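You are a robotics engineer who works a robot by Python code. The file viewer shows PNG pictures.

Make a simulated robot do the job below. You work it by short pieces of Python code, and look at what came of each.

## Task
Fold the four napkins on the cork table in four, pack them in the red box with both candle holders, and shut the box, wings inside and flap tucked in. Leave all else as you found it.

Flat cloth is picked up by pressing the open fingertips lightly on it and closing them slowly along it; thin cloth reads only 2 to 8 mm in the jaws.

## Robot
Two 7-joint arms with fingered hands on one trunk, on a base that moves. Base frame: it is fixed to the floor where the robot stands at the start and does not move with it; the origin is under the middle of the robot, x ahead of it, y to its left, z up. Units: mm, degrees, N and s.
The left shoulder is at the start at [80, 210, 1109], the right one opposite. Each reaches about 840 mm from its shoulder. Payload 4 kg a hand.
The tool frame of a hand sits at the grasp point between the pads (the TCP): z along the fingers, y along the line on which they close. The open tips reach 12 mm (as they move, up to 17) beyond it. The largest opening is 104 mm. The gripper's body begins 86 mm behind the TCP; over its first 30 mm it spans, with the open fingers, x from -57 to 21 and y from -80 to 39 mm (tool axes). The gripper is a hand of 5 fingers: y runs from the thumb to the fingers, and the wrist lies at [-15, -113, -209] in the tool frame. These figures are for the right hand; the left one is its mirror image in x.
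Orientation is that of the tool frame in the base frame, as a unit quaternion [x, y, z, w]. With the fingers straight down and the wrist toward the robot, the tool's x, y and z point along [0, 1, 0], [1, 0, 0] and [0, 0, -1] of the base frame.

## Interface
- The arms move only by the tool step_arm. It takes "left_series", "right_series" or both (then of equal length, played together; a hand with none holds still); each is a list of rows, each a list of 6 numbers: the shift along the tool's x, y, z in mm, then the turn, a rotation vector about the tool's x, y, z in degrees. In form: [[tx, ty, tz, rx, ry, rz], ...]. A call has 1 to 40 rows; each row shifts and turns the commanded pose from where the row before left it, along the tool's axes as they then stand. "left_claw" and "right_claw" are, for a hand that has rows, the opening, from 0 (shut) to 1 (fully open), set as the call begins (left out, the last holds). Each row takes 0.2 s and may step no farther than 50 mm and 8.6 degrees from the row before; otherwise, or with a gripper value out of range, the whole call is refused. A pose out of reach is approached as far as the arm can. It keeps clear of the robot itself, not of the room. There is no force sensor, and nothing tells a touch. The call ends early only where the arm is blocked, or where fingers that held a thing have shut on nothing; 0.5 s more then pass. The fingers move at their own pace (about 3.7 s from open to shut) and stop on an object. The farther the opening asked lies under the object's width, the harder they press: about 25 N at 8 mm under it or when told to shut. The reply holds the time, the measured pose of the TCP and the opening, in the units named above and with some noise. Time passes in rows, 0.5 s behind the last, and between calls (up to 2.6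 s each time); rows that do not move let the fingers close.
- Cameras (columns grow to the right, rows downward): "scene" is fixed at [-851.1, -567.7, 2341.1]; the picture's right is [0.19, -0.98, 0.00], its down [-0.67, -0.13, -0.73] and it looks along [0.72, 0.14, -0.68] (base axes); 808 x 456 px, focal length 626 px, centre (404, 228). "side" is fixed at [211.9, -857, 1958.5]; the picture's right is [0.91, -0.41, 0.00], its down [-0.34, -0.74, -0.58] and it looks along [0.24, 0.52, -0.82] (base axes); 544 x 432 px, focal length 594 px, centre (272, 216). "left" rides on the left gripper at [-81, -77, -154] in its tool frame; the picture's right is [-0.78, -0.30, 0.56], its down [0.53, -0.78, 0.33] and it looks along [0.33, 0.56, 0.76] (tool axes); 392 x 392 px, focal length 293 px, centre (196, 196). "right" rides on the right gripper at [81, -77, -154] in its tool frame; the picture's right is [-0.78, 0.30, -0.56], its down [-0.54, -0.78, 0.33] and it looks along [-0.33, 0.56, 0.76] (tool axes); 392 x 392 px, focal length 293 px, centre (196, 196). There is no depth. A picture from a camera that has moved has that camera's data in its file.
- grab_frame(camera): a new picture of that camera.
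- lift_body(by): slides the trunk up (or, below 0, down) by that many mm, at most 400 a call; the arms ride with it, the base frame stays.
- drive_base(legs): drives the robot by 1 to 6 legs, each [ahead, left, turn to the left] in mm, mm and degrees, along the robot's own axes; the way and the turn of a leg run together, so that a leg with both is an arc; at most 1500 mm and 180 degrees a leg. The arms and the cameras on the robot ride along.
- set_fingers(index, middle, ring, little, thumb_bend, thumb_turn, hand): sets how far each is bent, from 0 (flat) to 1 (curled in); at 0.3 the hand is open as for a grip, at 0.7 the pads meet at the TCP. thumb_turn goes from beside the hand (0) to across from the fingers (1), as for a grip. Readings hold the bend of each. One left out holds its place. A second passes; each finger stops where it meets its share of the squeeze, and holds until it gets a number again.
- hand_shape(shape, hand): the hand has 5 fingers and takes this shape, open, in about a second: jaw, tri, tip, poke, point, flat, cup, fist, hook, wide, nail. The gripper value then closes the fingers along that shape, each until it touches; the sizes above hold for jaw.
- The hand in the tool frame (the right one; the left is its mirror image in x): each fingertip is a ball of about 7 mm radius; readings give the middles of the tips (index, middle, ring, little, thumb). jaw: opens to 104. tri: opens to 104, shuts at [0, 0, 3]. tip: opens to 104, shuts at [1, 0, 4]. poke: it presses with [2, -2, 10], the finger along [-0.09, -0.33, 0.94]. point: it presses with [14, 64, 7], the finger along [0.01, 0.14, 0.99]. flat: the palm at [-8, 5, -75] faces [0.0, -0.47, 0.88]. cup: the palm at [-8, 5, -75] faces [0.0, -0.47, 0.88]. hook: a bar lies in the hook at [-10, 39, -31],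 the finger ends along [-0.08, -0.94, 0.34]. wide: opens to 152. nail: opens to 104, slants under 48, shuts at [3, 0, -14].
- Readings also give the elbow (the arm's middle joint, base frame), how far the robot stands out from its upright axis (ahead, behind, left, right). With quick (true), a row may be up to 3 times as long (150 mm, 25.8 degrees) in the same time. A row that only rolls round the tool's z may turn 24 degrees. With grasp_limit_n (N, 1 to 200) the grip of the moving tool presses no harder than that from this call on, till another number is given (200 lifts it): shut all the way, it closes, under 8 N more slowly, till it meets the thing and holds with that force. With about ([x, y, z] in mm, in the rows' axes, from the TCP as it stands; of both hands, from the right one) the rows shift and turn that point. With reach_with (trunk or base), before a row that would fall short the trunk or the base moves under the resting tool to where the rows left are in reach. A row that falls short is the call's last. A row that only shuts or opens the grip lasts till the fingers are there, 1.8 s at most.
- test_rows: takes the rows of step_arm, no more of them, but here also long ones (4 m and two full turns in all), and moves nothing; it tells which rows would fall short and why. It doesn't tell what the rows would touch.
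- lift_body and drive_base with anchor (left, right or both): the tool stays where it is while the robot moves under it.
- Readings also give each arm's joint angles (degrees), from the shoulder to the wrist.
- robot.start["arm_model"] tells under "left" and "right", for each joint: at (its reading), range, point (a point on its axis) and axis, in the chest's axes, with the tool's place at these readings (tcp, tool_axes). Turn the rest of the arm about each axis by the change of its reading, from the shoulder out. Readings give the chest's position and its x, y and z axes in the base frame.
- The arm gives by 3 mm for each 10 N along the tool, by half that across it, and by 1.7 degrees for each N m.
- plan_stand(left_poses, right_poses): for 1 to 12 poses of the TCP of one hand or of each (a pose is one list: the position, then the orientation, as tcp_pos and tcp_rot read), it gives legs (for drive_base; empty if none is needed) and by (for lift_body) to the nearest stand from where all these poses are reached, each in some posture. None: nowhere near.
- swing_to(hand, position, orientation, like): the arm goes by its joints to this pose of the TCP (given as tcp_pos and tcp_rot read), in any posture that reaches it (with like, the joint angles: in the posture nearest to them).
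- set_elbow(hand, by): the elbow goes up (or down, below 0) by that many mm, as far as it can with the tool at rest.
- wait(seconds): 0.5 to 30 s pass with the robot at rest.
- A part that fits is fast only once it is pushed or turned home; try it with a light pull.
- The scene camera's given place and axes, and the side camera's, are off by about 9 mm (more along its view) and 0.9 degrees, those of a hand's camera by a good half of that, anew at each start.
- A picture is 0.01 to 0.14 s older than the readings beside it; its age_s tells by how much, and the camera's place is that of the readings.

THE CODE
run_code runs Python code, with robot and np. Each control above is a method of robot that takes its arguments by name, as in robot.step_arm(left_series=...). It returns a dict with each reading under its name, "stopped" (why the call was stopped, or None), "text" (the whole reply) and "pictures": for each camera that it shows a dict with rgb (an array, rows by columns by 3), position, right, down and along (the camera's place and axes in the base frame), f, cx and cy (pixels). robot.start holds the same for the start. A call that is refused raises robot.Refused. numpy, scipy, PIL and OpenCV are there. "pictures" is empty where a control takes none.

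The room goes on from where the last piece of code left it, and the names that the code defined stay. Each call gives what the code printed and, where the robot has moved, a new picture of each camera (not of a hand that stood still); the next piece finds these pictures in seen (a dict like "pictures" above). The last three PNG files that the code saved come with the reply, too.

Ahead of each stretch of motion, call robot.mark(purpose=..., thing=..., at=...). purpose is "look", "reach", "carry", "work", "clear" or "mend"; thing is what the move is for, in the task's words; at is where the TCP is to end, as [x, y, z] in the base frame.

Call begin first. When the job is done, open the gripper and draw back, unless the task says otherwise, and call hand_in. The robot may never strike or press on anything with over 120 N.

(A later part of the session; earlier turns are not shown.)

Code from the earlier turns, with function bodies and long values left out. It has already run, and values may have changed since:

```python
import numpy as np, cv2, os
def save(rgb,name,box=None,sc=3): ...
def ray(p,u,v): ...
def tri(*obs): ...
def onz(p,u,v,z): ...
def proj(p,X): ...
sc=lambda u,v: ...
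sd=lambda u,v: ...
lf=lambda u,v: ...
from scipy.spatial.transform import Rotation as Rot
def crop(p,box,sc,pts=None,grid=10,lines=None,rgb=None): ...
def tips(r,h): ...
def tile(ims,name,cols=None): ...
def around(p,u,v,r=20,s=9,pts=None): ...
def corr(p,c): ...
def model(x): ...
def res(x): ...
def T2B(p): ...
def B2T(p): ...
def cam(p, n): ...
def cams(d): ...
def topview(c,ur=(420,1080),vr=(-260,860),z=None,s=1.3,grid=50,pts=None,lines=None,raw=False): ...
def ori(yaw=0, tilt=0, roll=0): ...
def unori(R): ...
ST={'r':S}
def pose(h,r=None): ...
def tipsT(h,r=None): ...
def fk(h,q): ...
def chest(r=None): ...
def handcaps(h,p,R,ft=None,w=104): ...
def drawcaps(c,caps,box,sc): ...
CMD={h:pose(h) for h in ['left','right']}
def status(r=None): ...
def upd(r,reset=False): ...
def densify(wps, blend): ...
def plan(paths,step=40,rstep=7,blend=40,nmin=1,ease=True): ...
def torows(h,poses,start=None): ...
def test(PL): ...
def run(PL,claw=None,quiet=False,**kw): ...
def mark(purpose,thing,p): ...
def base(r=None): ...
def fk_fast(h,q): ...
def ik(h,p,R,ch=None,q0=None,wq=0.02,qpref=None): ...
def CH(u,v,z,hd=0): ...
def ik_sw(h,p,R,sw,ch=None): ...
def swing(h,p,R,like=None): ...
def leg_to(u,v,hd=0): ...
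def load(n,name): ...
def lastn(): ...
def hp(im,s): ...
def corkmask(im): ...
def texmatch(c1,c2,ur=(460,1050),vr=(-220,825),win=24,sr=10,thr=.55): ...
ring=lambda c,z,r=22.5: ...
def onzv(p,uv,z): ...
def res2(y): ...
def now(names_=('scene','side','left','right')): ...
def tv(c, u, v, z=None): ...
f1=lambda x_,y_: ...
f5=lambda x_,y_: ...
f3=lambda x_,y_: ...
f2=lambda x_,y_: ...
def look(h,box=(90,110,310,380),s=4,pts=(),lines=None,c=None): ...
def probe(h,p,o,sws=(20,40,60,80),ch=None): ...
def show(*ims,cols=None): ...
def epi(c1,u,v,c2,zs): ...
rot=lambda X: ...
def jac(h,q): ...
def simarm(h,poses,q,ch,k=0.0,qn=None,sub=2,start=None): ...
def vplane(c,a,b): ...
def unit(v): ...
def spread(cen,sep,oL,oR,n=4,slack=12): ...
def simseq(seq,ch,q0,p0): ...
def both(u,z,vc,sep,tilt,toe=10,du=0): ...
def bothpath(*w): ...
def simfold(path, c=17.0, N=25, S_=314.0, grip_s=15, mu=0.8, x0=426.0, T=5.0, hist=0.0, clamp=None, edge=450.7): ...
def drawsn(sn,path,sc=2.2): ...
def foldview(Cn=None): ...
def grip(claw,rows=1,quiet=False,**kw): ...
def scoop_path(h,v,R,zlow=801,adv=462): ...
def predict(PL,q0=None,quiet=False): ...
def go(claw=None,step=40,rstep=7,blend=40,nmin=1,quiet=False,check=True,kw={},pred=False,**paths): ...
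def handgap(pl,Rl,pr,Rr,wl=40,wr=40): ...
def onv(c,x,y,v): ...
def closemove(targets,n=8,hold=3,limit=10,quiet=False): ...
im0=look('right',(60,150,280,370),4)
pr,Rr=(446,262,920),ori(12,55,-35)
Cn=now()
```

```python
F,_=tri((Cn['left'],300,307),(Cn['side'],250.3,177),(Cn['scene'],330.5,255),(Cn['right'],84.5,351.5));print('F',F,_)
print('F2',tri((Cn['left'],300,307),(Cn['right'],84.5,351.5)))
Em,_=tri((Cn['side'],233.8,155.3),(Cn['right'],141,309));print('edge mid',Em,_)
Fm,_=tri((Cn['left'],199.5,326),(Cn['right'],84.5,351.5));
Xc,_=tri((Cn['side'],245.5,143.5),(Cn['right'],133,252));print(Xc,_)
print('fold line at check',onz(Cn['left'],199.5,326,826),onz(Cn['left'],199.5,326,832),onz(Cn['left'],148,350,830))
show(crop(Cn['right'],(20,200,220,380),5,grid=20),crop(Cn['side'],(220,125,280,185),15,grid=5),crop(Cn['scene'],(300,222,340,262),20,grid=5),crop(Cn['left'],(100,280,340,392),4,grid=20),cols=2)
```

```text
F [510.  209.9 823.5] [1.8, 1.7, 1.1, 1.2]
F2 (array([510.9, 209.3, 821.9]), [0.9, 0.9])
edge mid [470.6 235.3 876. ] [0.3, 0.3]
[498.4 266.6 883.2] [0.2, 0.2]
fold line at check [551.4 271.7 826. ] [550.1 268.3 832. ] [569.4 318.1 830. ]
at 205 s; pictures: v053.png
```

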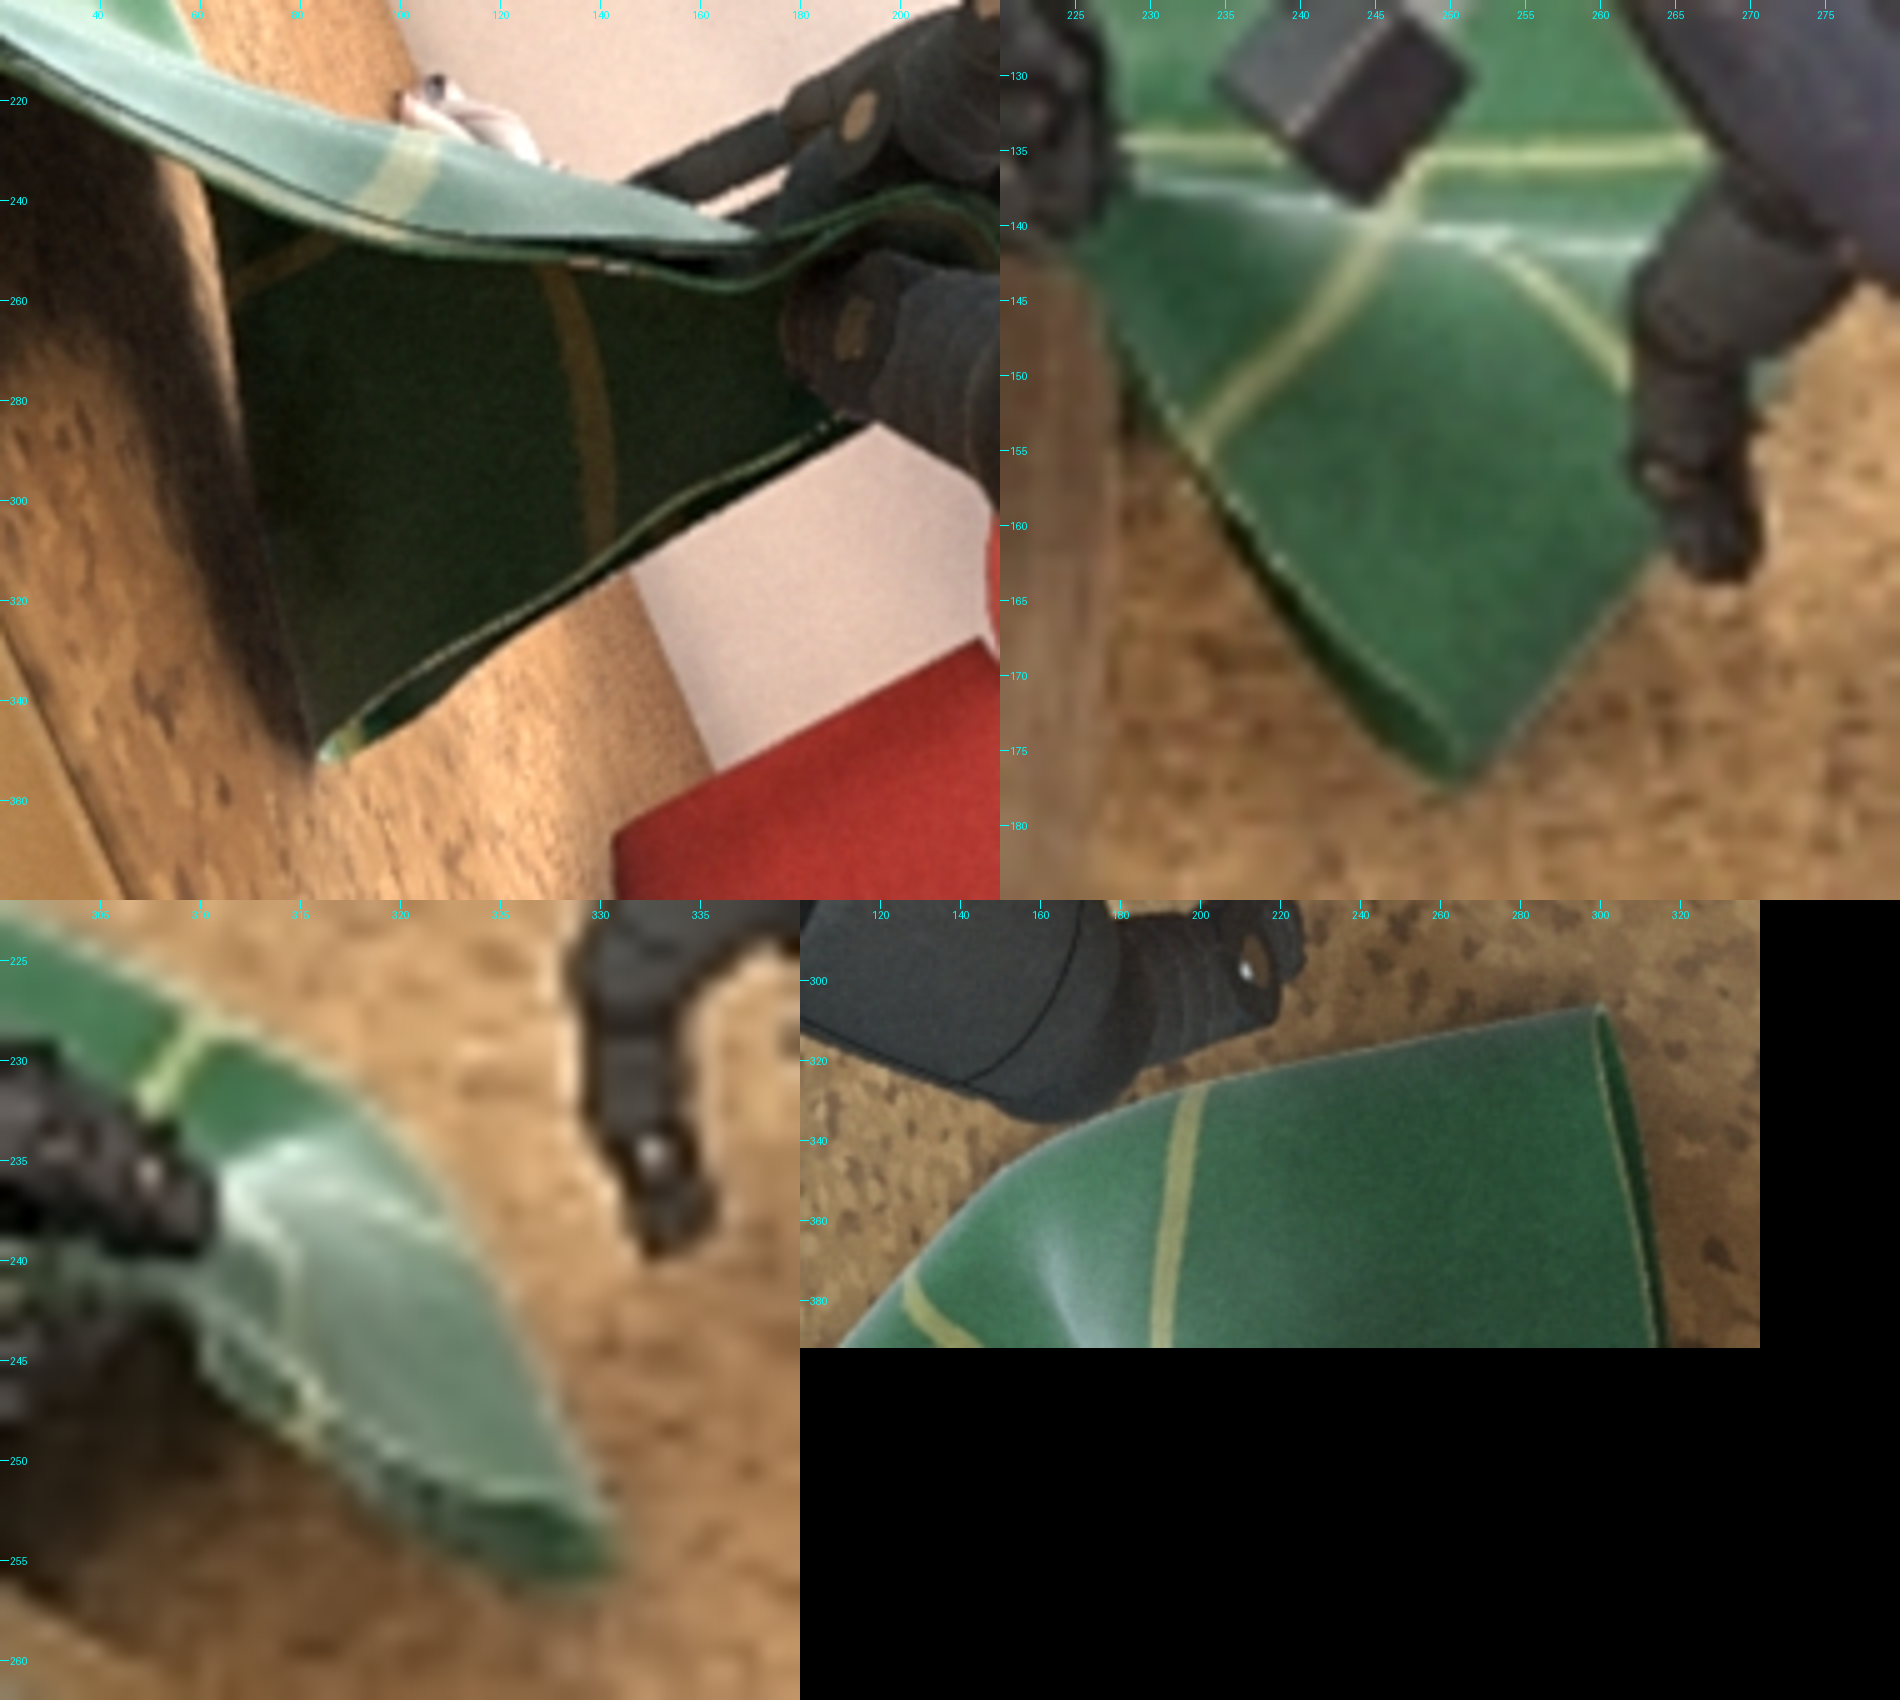

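```python
pl,Rl=(524,226,866),ori(-33,-20)
pr,Rr=(410,266,846),ori(8,46,-20)
print(handgap(pl,Rl,pr,Rr,30,0))
mark('reach','green napkin',pl)
go(left=[((560,221,872),ori(-25,-15)),(pl,Rl)],right=[((424,266,888),ori(10,50,-28)),(pr,Rr)],step=14,blend=25,pred=True)
Cn=now()
show(crop(Cn['side'],(205,100,325,200),7),crop(Cn['scene'],(265,190,375,290),7),look('left',(100,150,320,370),4,c=Cn['left']),look('right',(60,130,330,392),3.2,c=Cn['right']),cols=2)
```

```text
(71, 14, 5)
 pred left q [-15  82 -65  32  61 -79  11] elb [ 301.  477. 1062.] counter gap 363 table/box gap 212 margins [ 89  41  81  23 103  36 151] max j6 -70 min j2 82
 pred right q [  69   25 -123  114  -55  -57   55] elb [ 45. -18. 846.] counter gap 826 table/box gap 301 margins [ 38  91  24  30 109  58 117] max j6 -49 min j2 25
t=206.9 stopped=None base [-72. 319.] hd 0.3 chest z 1114
  left [524.5 226.1 866.4] [-33.  -19.9  -0.1] w 30.7 err [0.5 0.1 0.4] elb [ 301.  481. 1064.] q [-14  82 -66  34  62 -79  12]
  right [409.1 265.8 846. ] [  8.1  46.1 -19.9] w 0.0 err [-0.9 -0.2  0. ] elb [ 46. -21. 847.] q [  68   25 -124  114  -56  -58   55]
at 207 s; pictures: scene, right, left, side, v054.png
```

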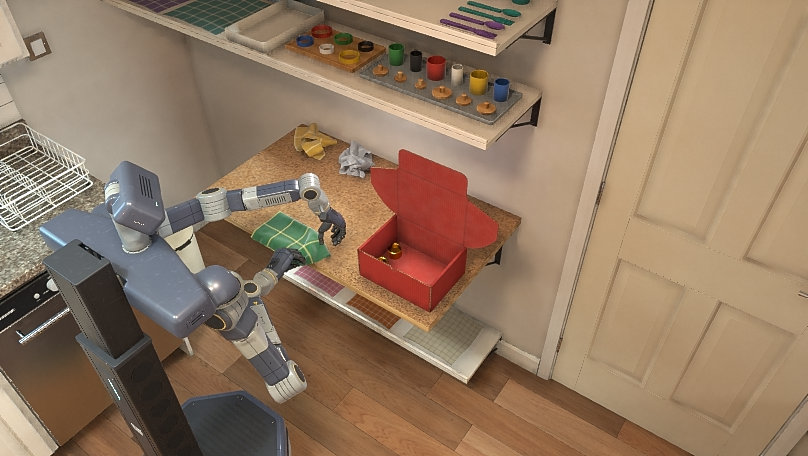

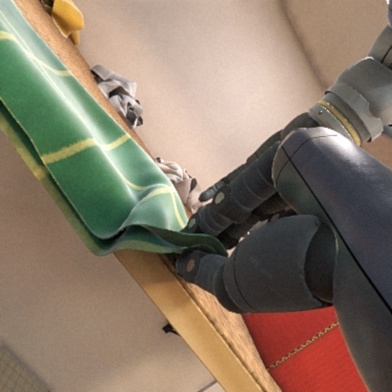

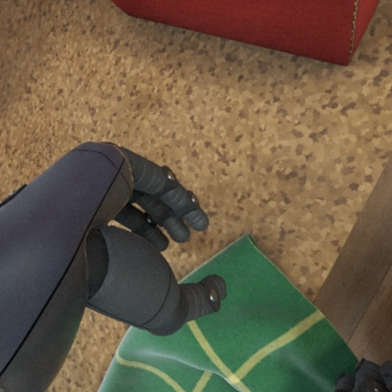

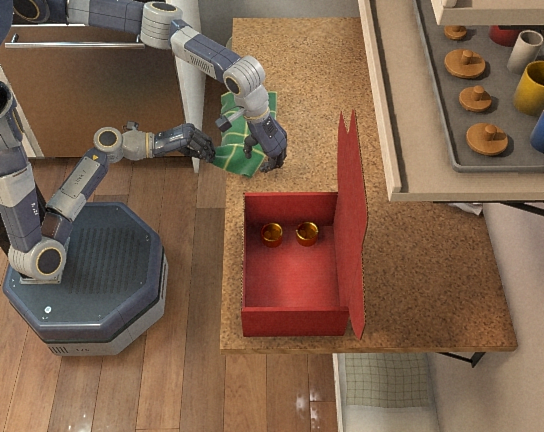

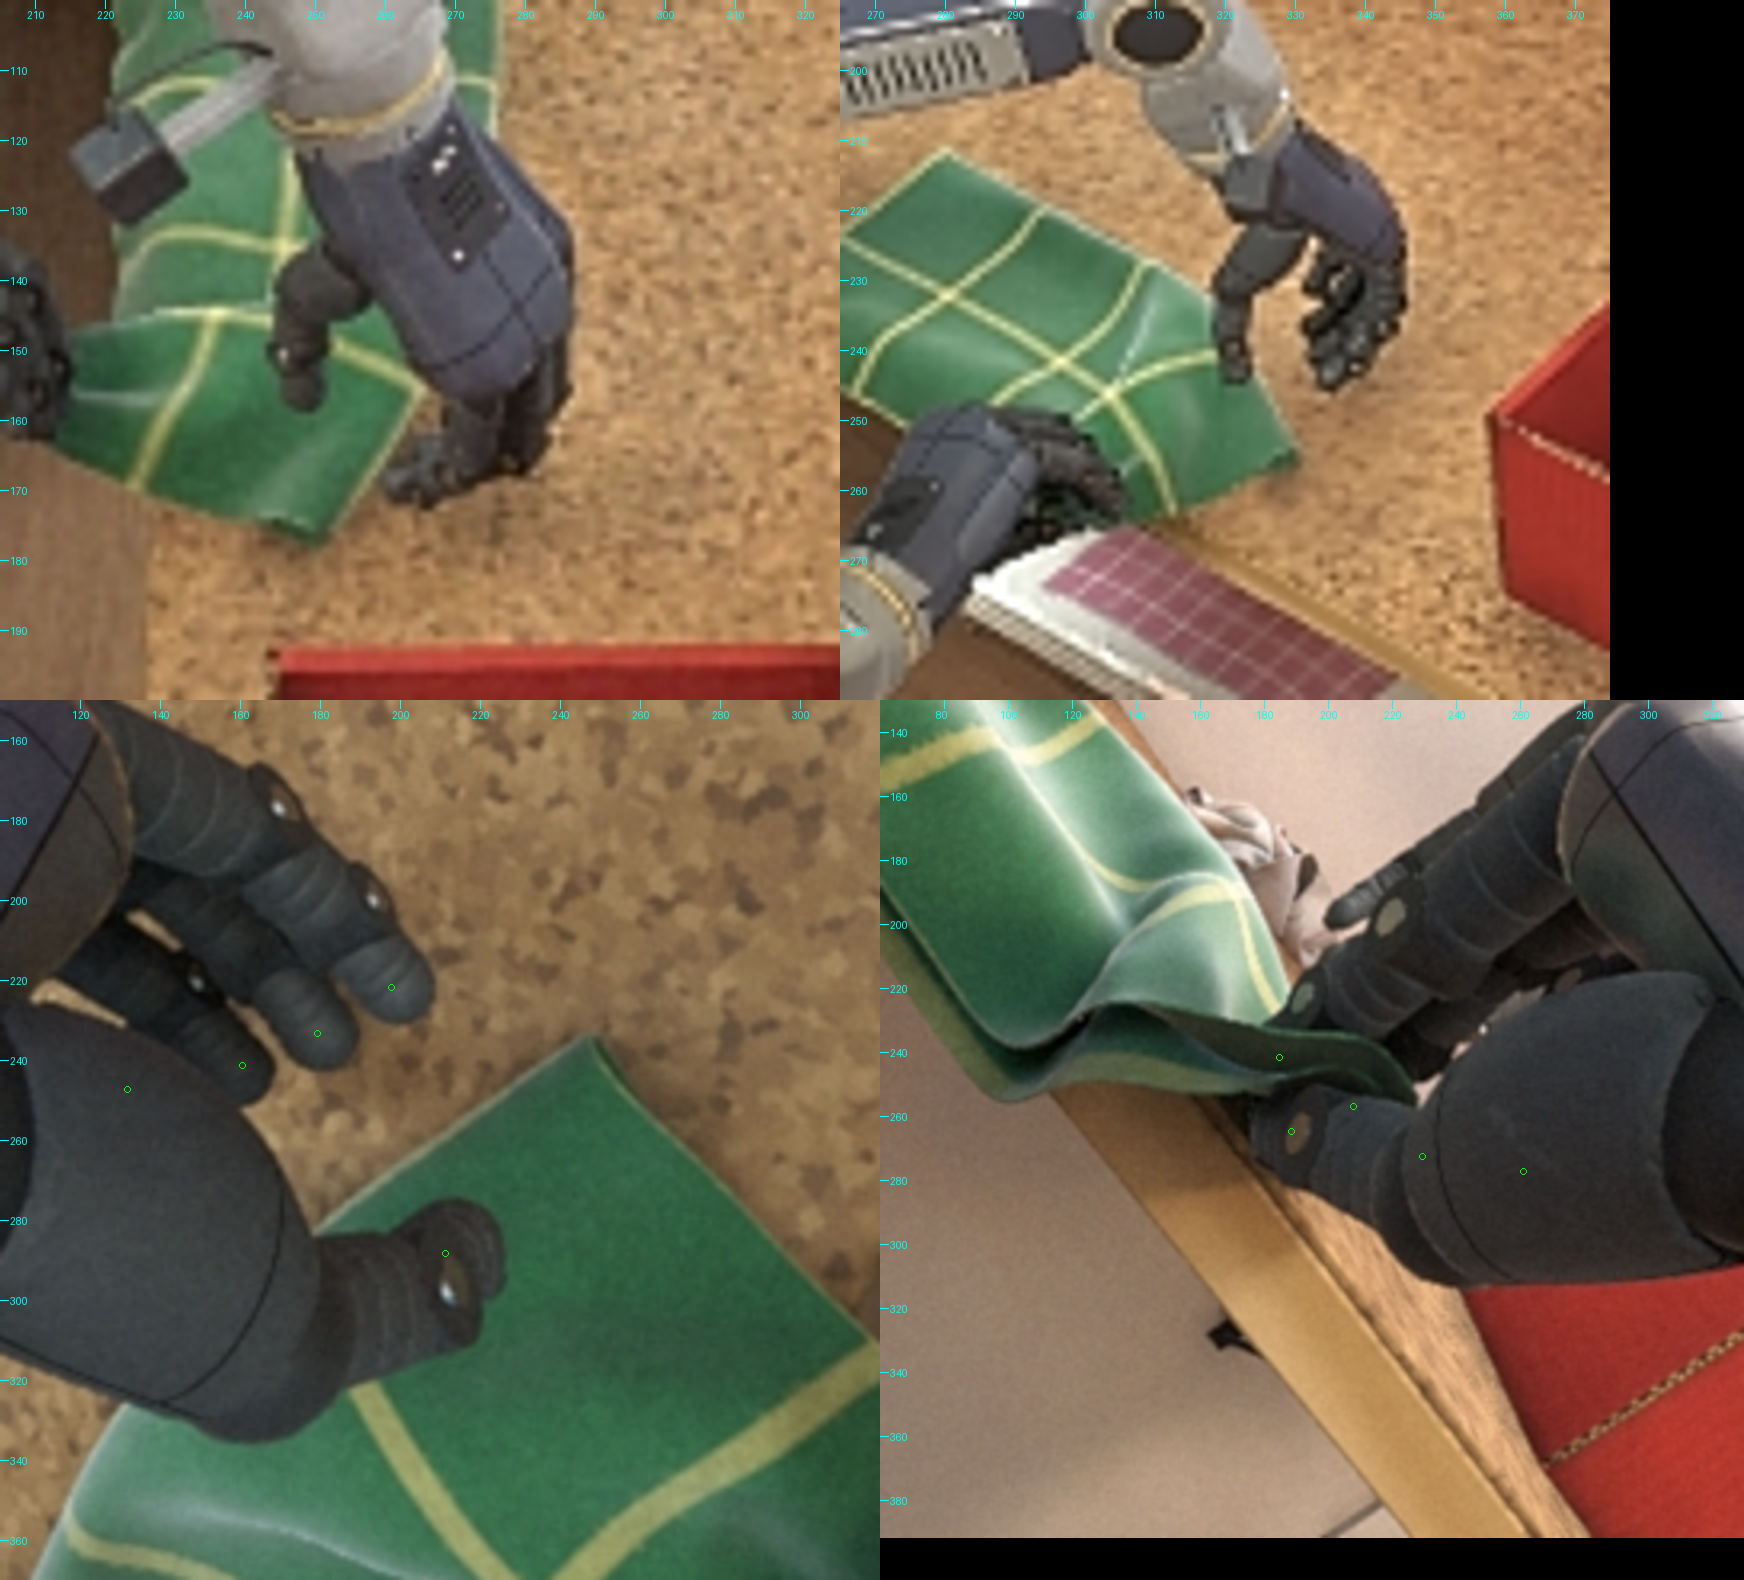

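```python
show(crop(Cn['side'],(232,150,272,185),22,grid=5),crop(Cn['scene'],(308,238,340,268),26,grid=5),crop(Cn['left'],(200,220,290,290),10,grid=10),cols=2)
print(tri((Cn['left'],248.5,233.5),(Cn['side'],251,177),(Cn['scene'],330.5,255)))
print(tri((Cn['left'],248.5,233.5),(Cn['side'],251,177)),tri((Cn['left'],248.5,233.5),(Cn['scene'],330.5,255)))
print(tri((Cn['left'],185,279),(Cn['side'],265,155.5)))
print(tri((Cn['left'],320,313),(Cn['side'],224,169.5)))
```

```text
(array([509.5, 207.7, 826.9]), [1.0, 1.1, 0.6])
(array([509.7, 207.1, 827.8]), [1.0, 1.0]) (array([508.4, 206.9, 828.2]), [0.4, 0.4])
(array([541.4, 264.9, 834. ]), [5.4, 5.4])
(array([444.5, 230.9, 828.9]), [0.1, 0.1])
at 207 s; pictures: v055.png
```

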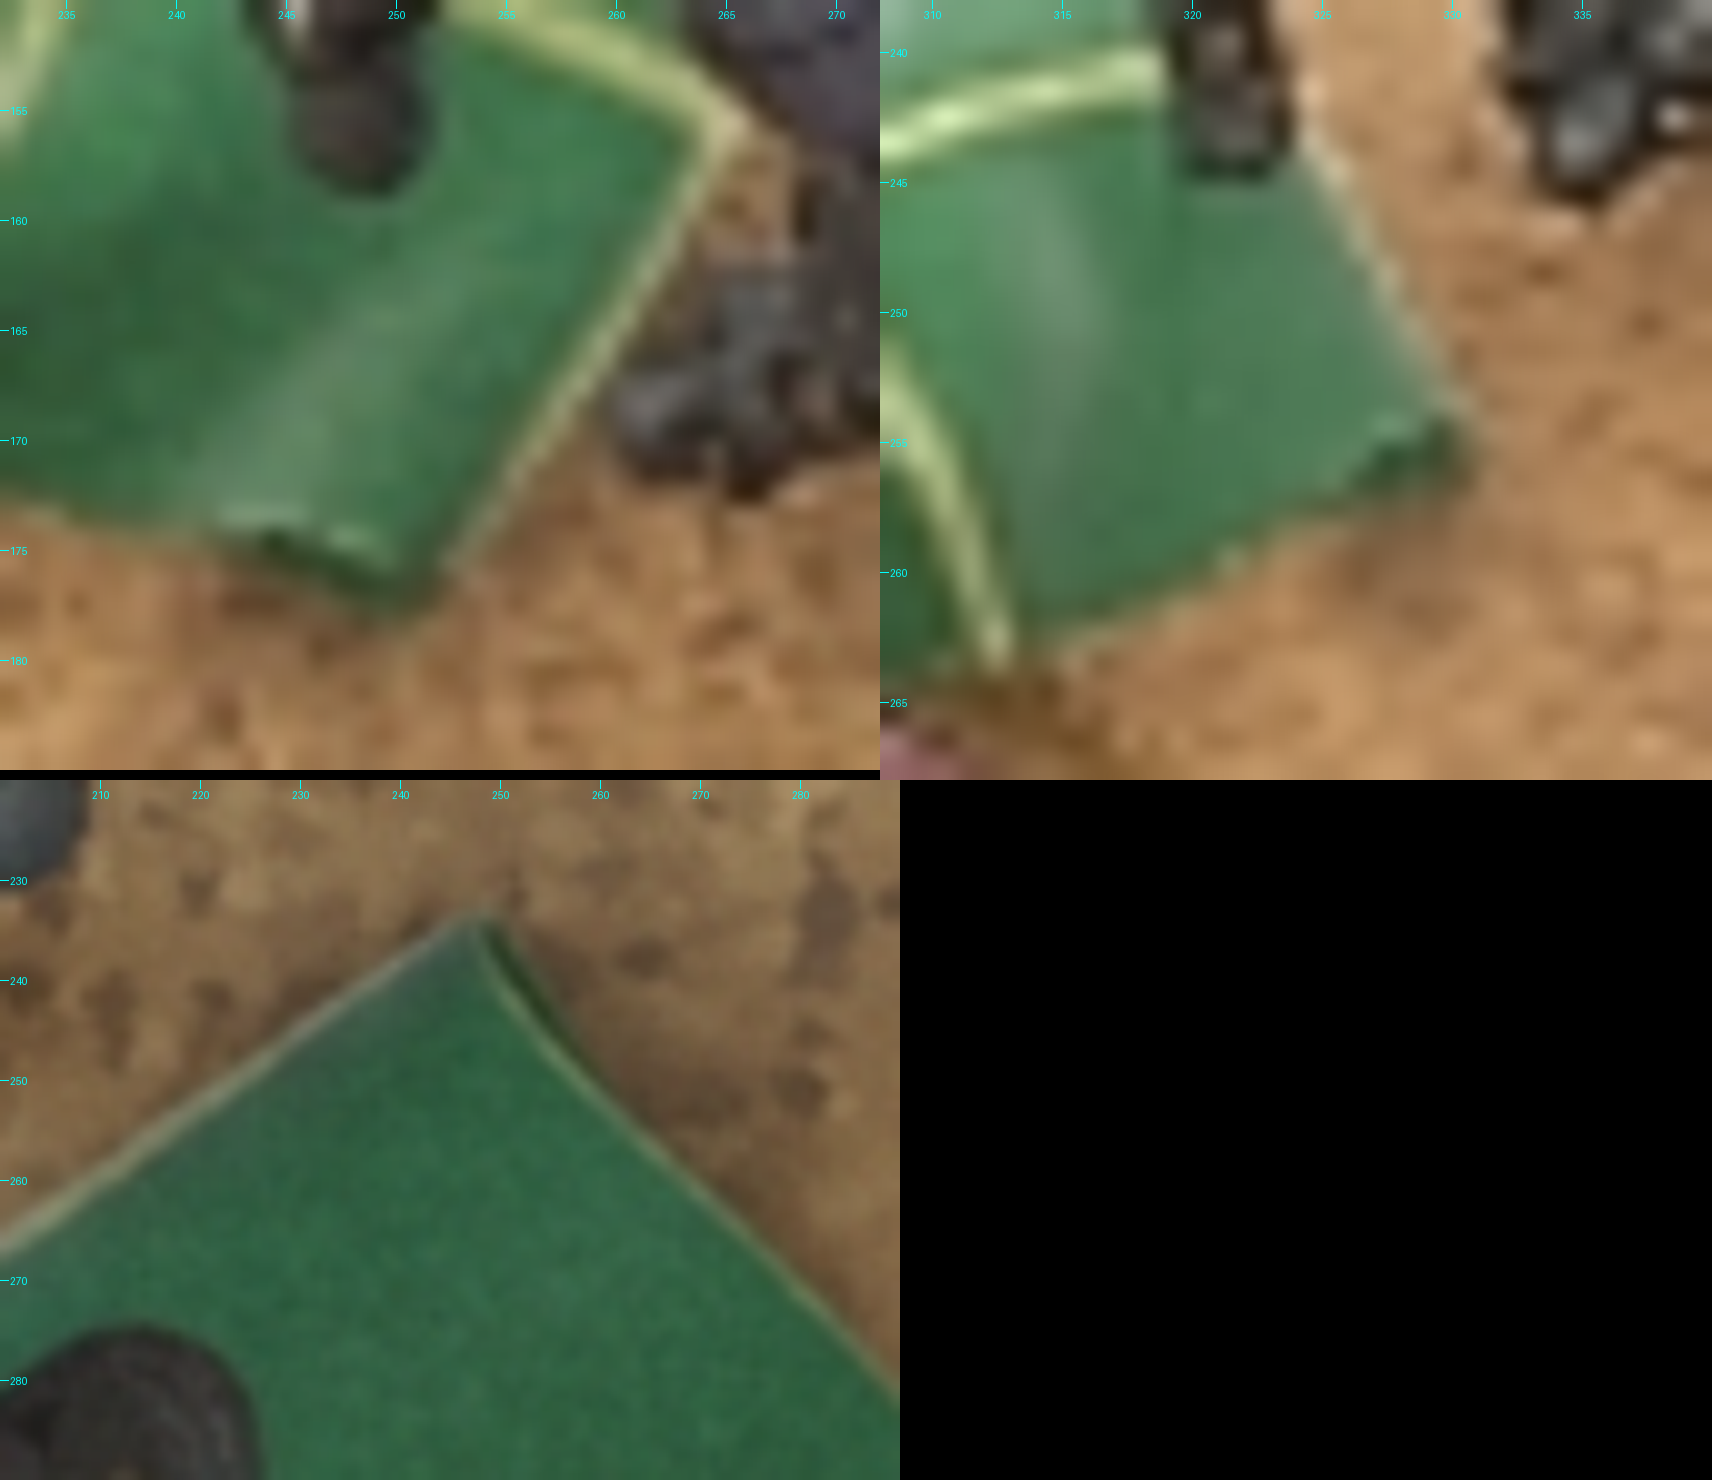

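```python
pl,Rl=(513,229.5,841),ori(-30,-20)
pr,Rr=(396,271,842),ori(8,46,-20)
go(left=[((517,228,856),ori(-31,-20)),(pl,Rl)],right=[((400,269.5,843),Rr),(pr,Rr)],step=5,blend=10,pred=True)
print(tipsT('left').round(1))
Cn=now()
show(crop(Cn['side'],(225,145,275,190),17,grid=5),crop(Cn['scene'],(300,232,345,272),19,grid=5),look('left',(140,190,290,320),6,c=Cn['left']),look('right',(100,130,300,320),4,c=Cn['right']),cols=2)
```

```text
pred left q [-13  79 -68  38  60 -78  17] elb [ 300.  491. 1047.] counter gap 345 table/box gap 200 margins [ 92  42  79  31 102  36 155] max j6 -78 min j2 79
 pred right q [  69   26 -128  115  -58  -60   57] elb [ 47. -23. 849.] counter gap 828 table/box gap 331 margins [ 38  91  19  32 106  55 115] max j6 -58 min j2 25
t=209.0 stopped=None base [-72. 319.] hd 0.3 chest z 1114
  left [513.2 229.3 841.1] [-30.  -20.1   0. ] w 30.7 err [ 0.2 -0.2  0.1] elb [ 299.  492. 1045.] q [-12  78 -67  39  60 -78  18]
  right [395.5 271.2 842.2] [  8.1  46.1 -20.1] w 0.0 err [-0.5  0.2  0.2] elb [ 48. -24. 849.] q [  69   26 -128  115  -58  -61   57]
[[527.3 214.8 829.9]
 [536.1 229.2 829.6]
 [544.9 240.7 833.3]
 [558.  252.4 843.7]
 [493.8 241.  847. ]]
at 209 s; pictures: scene, right, left, side, v056.png
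```

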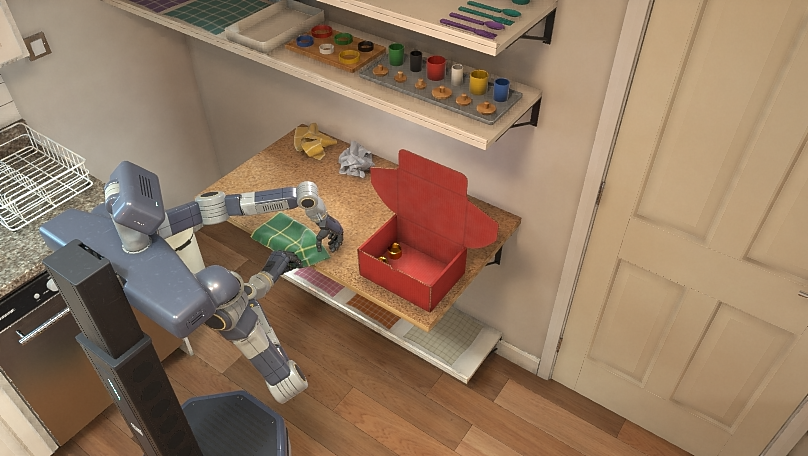

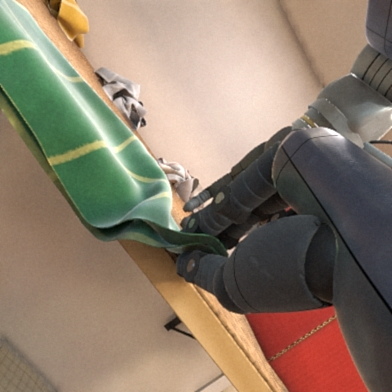

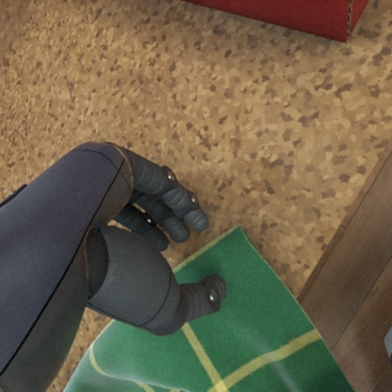

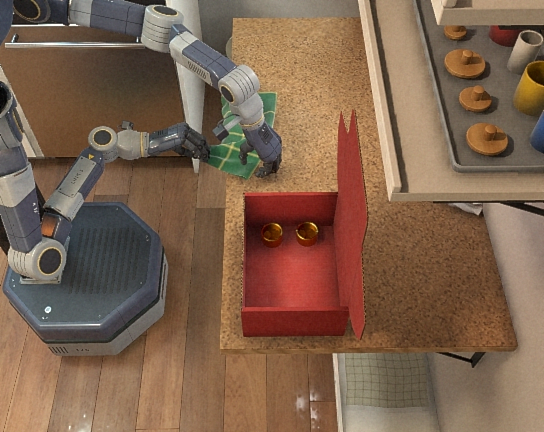

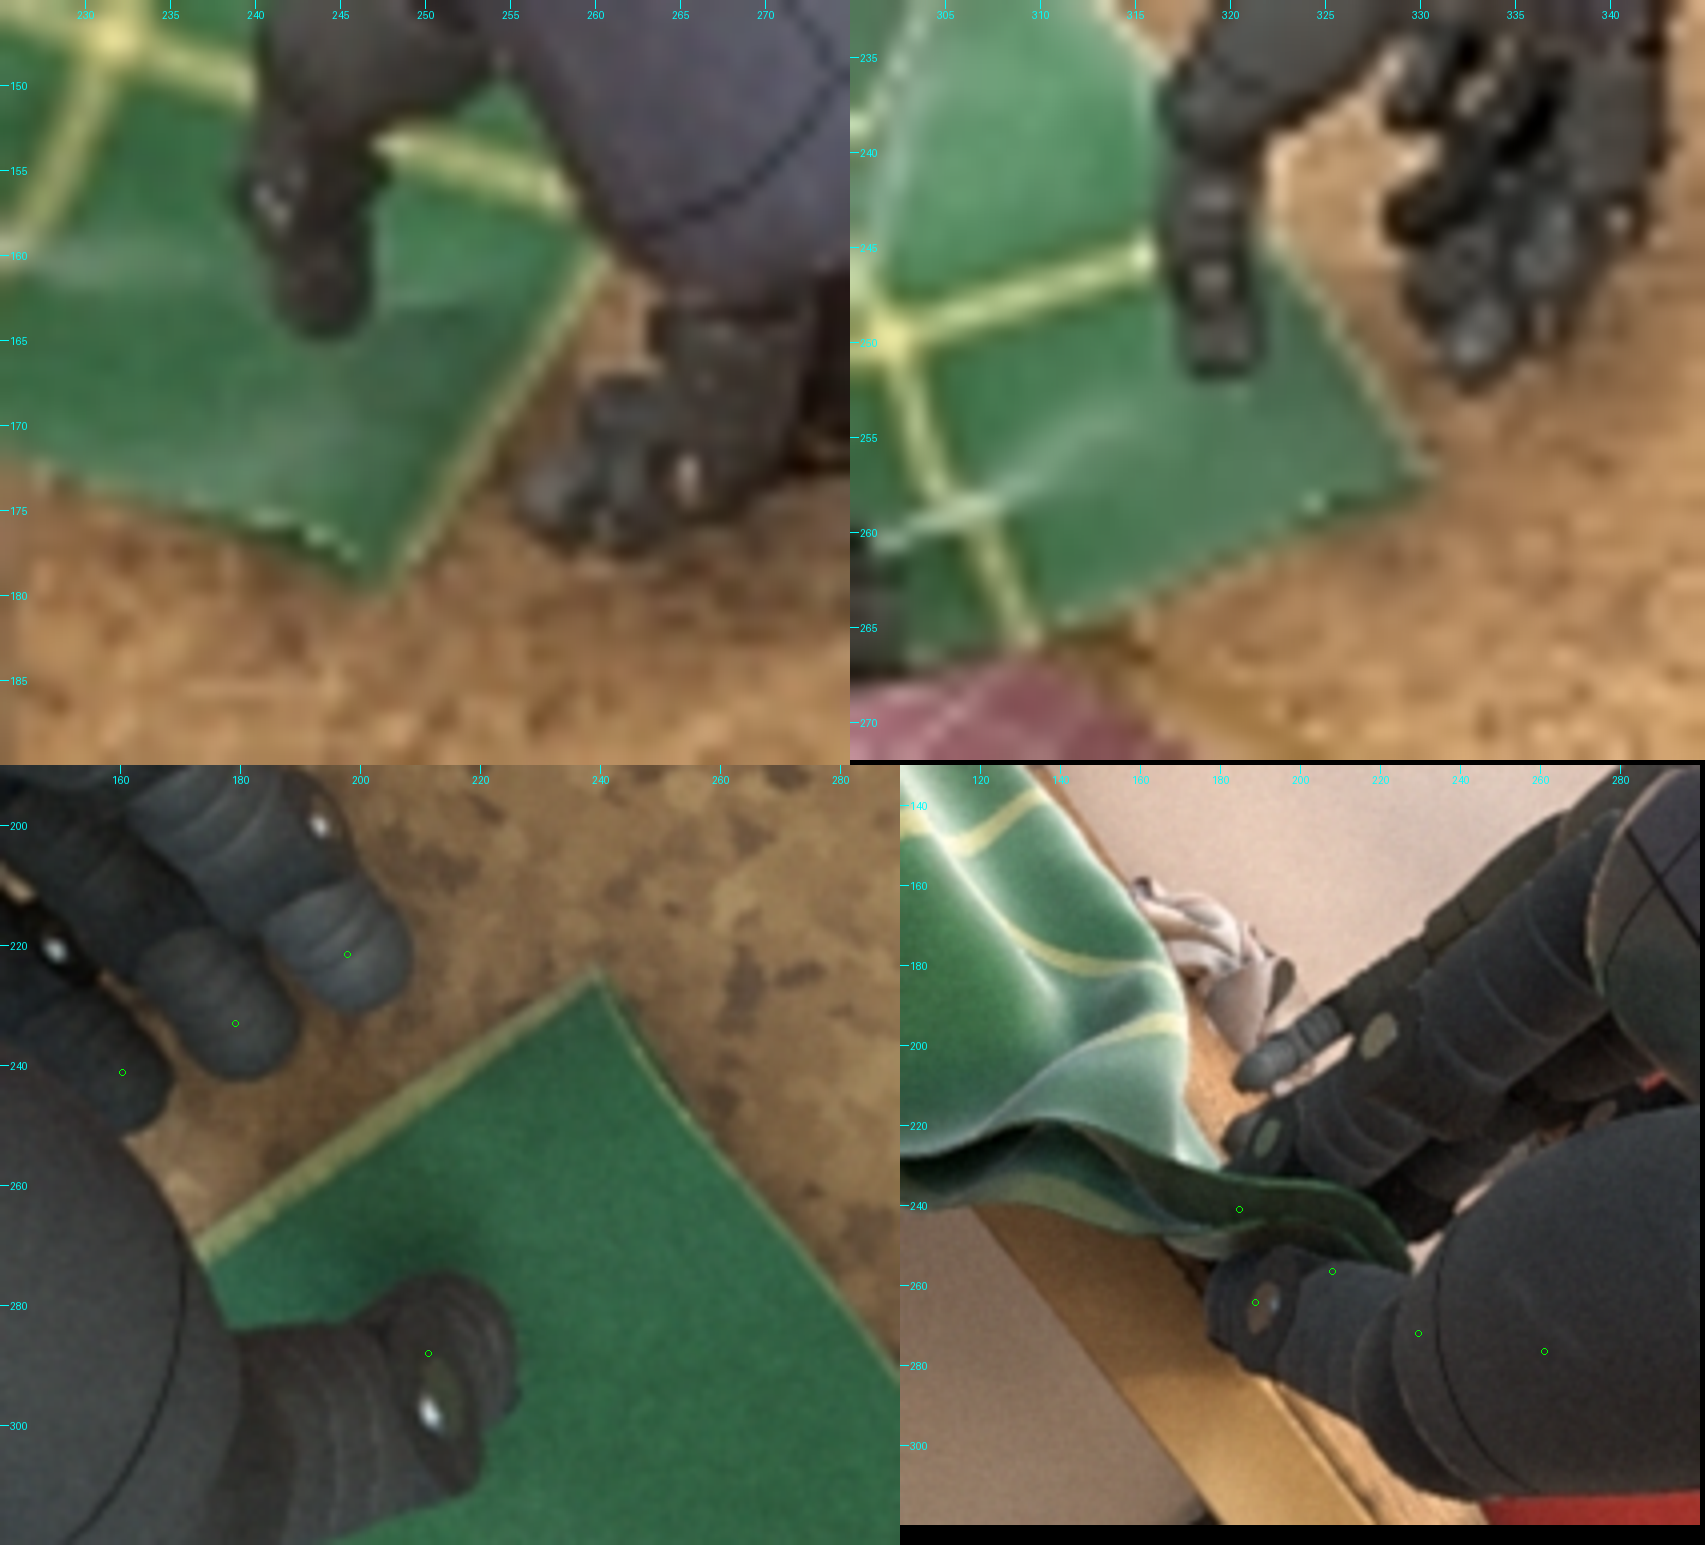

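```python
F,_=tri((Cn['left'],239.3,223.7),(Cn['side'],247.3,180),(Cn['scene'],331,256.7));print(F,_)
G=onz(Cn['left'],172,267,F[2]+1);e2=unit((G-F)*[1,1,0]);nrm=np.array([e2[1],-e2[0],0]);yw=np.degrees(np.arctan2(nrm[1],nrm[0]));print(G,yw)
p1=F+21*e2+(12-32)*nrm;p1[2]=833.4
print(p1)
pm=p1+[0,0,7]
go(left=[(pm,ori(yw,-8)),(p1,ori(yw,-2))],claw=dict(left=.48),step=3.5,rstep=4,blend=5)
print(tipsT('left').round(1))
im0=look('left',(140,190,300,350),5)
p2=p1-21*nrm+[0,0,1.5]
closemove({'left':(p2,ori(yw,-2))},n=9,hold=3)
print(tipsT('left').round(1))
Cn=now()
show(crop(Cn['side'],(215,140,275,190),14,grid=5),crop(Cn['scene'],(295,230,345,275),16,grid=5),im0,look('left',(140,190,300,350),5,c=Cn['left']),cols=2)
```

```text
[502.2 200.8 827.1] [1.1, 1.5, 1.2]
[530.2 253.9 828.1] -27.80299383095895
[494.3 228.7 833.4]
t=211.4 stopped=None base [-72. 319.] hd 0.3 chest z 1113
  left [494.3 228.3 833.6] [-27.7  -2.   -0.2] w 50.2 err [ 0.  -0.4  0.2] elb [ 287.  565. 1002.] q [  2  69 -74  70  44 -69  38]
  right [395.5 271.1 842.2] [  8.1  46.1 -20.1] w 0.0 err [-0.5  0.1  0.2] elb [ 48. -24. 848.] q [  69   26 -128  115  -58  -61   57]
[[520.2 208.6 828.6]
 [527.9 223.5 828.2]
 [536.  237.8 832.7]
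 [546.2 249.5 844.6]
 [465.1 244.  831.5]]
t=214.2 stopped=None base [-72. 318.] hd 0.3 chest z 1113
  left [476.6 237.9 836.5] [-27.6  -1.9  -0.2] w 0.0 err [ 0.9 -0.6  1.6] elb [283. 579. 996.] q [  5  68 -74  76  43 -71  40]
  right [395.3 271.1 842.3] [  8.1  46.1 -20.1] w 0.0 err [-0.7  0.1  0.3] elb [ 48. -24. 848.] q [  69   26 -128  115  -58  -61   57]
[[476.9 230.2 831.1]
 [485.6 245.2 831.7]
 [490.3 262.6 835.6]
 [497.2 275.5 848.5]
 [467.9 242.4 832.5]]
at 214 s; pictures: scene, left, side, v057.png
```

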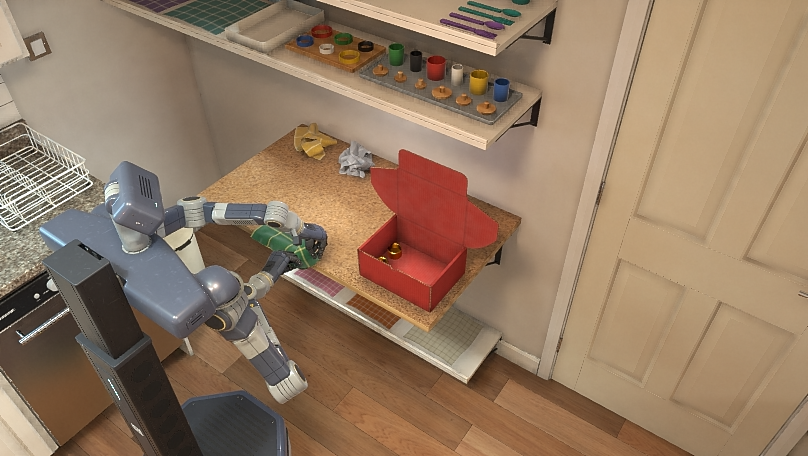

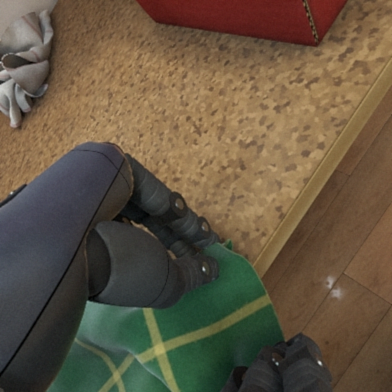

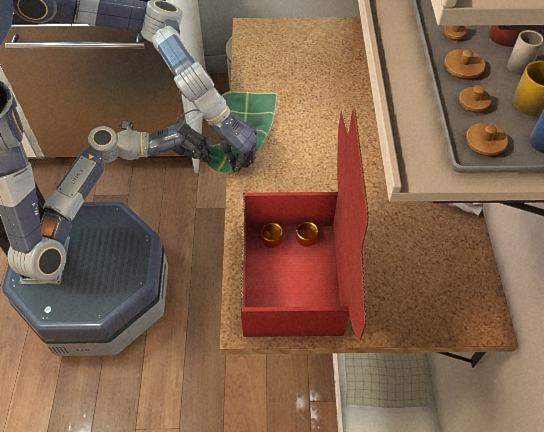

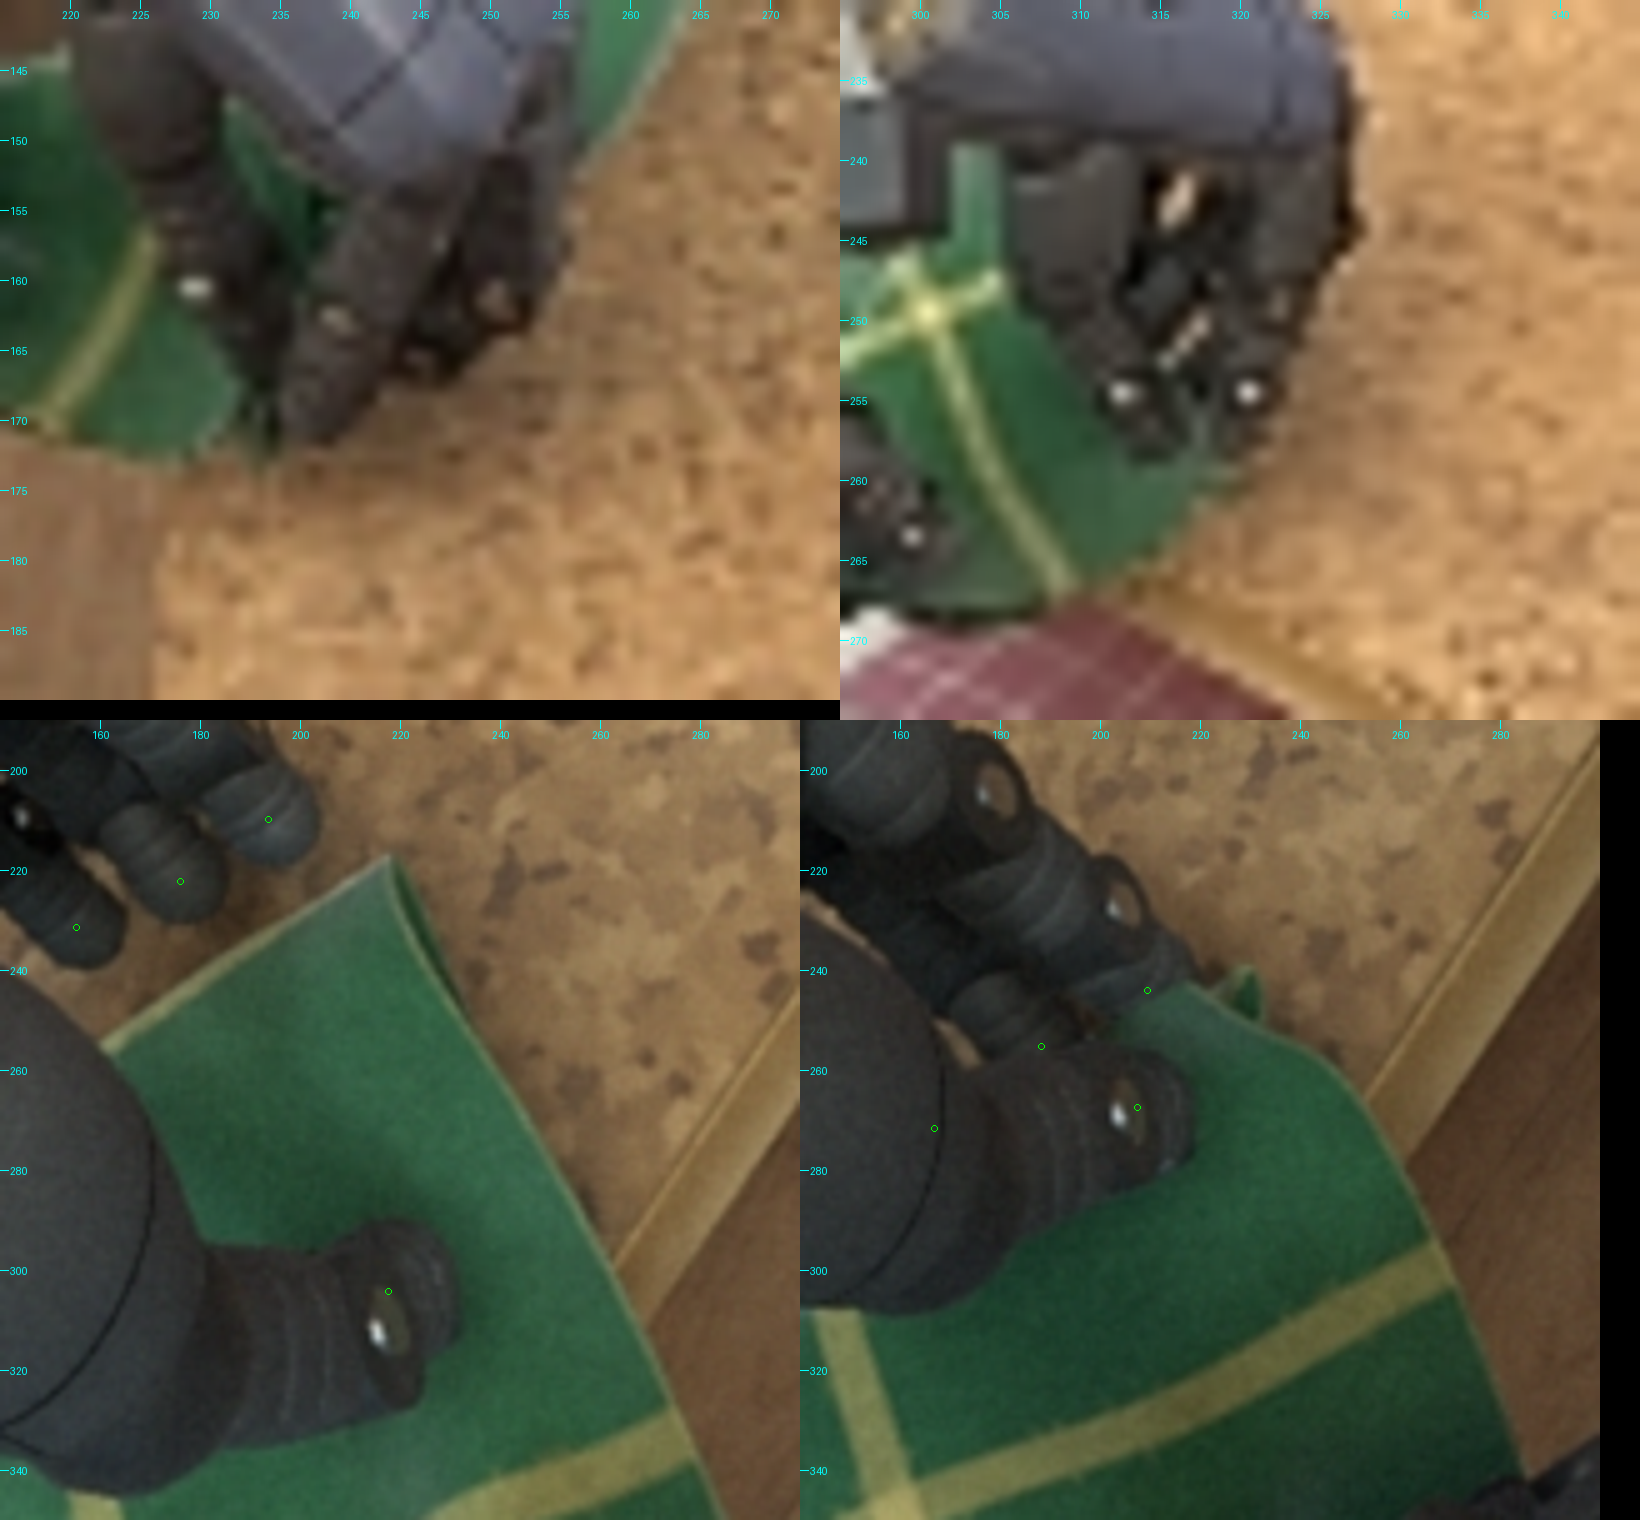

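```python
q0={h:ST['r'][h+'_joint angles'] for h in ('left','right')};p0=dict(CMD)
seq=[('up',dict(left=[((515,262,895),ori(-25,0,-20))],right=[((425,275,897),ori(10,52,-40))])),
('mid',dict(left=[((535,355,928),ori(-25,0,-50))],right=[((441,355,930),ori(12,62,-75))])),
('3/4',dict(left=[((537,440,900),ori(-30,5,-58))],right=[((441,440,895),ori(12,68,-98))])),
('end',dict(left=[((537,485,868),ori(-35,10,-55))],right=[((441,485,845),ori(12,70,-112))]))]
simseq(seq,chest(),q0,p0)
for n,d in seq:
    caps=handcaps('left',np.array(d['left'][-1][0],float),d['left'][-1][1],w=0)
    print(n,handgap(*d['left'][-1],*d['right'][-1],0,0),'left lowest',round(min(min(a[2],b[2])-r for a,b,r in caps)))
show(topview(Cn['side'],(380,660),(150,560),s=2.2),topview(Cn['scene'],(380,660),(150,560),s=2.2))
```

```text
up       left  q [ 12  68 -63  71  59 -65  30] elb [274 613 991] minz 991 maxv 613 marg [ 95  56  74  69 105  45 133] j6max -65 j2min 68
up       right q [  58   26 -112  116  -54  -55   32] elb [ 68 -11 847] minz 846 maxv -11 marg [ 39  91  21  31 107  55 118] j6max -55 j2min 25
mid      left  q [ 24  61 -47  60  89 -69   8] elb [236 653 954] minz 954 maxv 653 marg [ 83  57  86  58  75  46 143] j6max -65 j2min 61
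mid      right q [ 29  33 -95 108 -50 -55   1] elb [146  17 864] minz 846 maxv 17 marg [ 51  91  36  32 109  60 142] j6max -54 j2min 26
3/4      left  q [ 30  58 -41  49  98 -78  -9] elb [216 669 939] minz 939 maxv 669 marg [ 77  64 101  47  66  37 163] j6max -70 j2min 58
3/4      right q [  8  41 -91  94 -45 -58 -12] elb [201  68 886] minz 866 maxv 68 marg [ 81  83  53  41 114  57 160] j6max -55 j2min 34
end      left  q [ 32  57 -40  42  99 -81 -21] elb [210 677 938] minz 938 maxv 677 marg [ 75  67 106  40  65  34 151] j6max -78 j2min 57
end      right q [ -4  43 -90  80 -43 -59 -17] elb [217 110 894] minz 887 maxv 110 marg [101  81  56  55 119  56 155] j6max -58 j2min 41
up (44, 13, 3) left lowest 876
mid (60, 14, 3) left lowest 897
3/4 (63, 14, 3) left lowest 864
end (66, 14, 3) left lowest 835
at 214 s; pictures: v058.png
```

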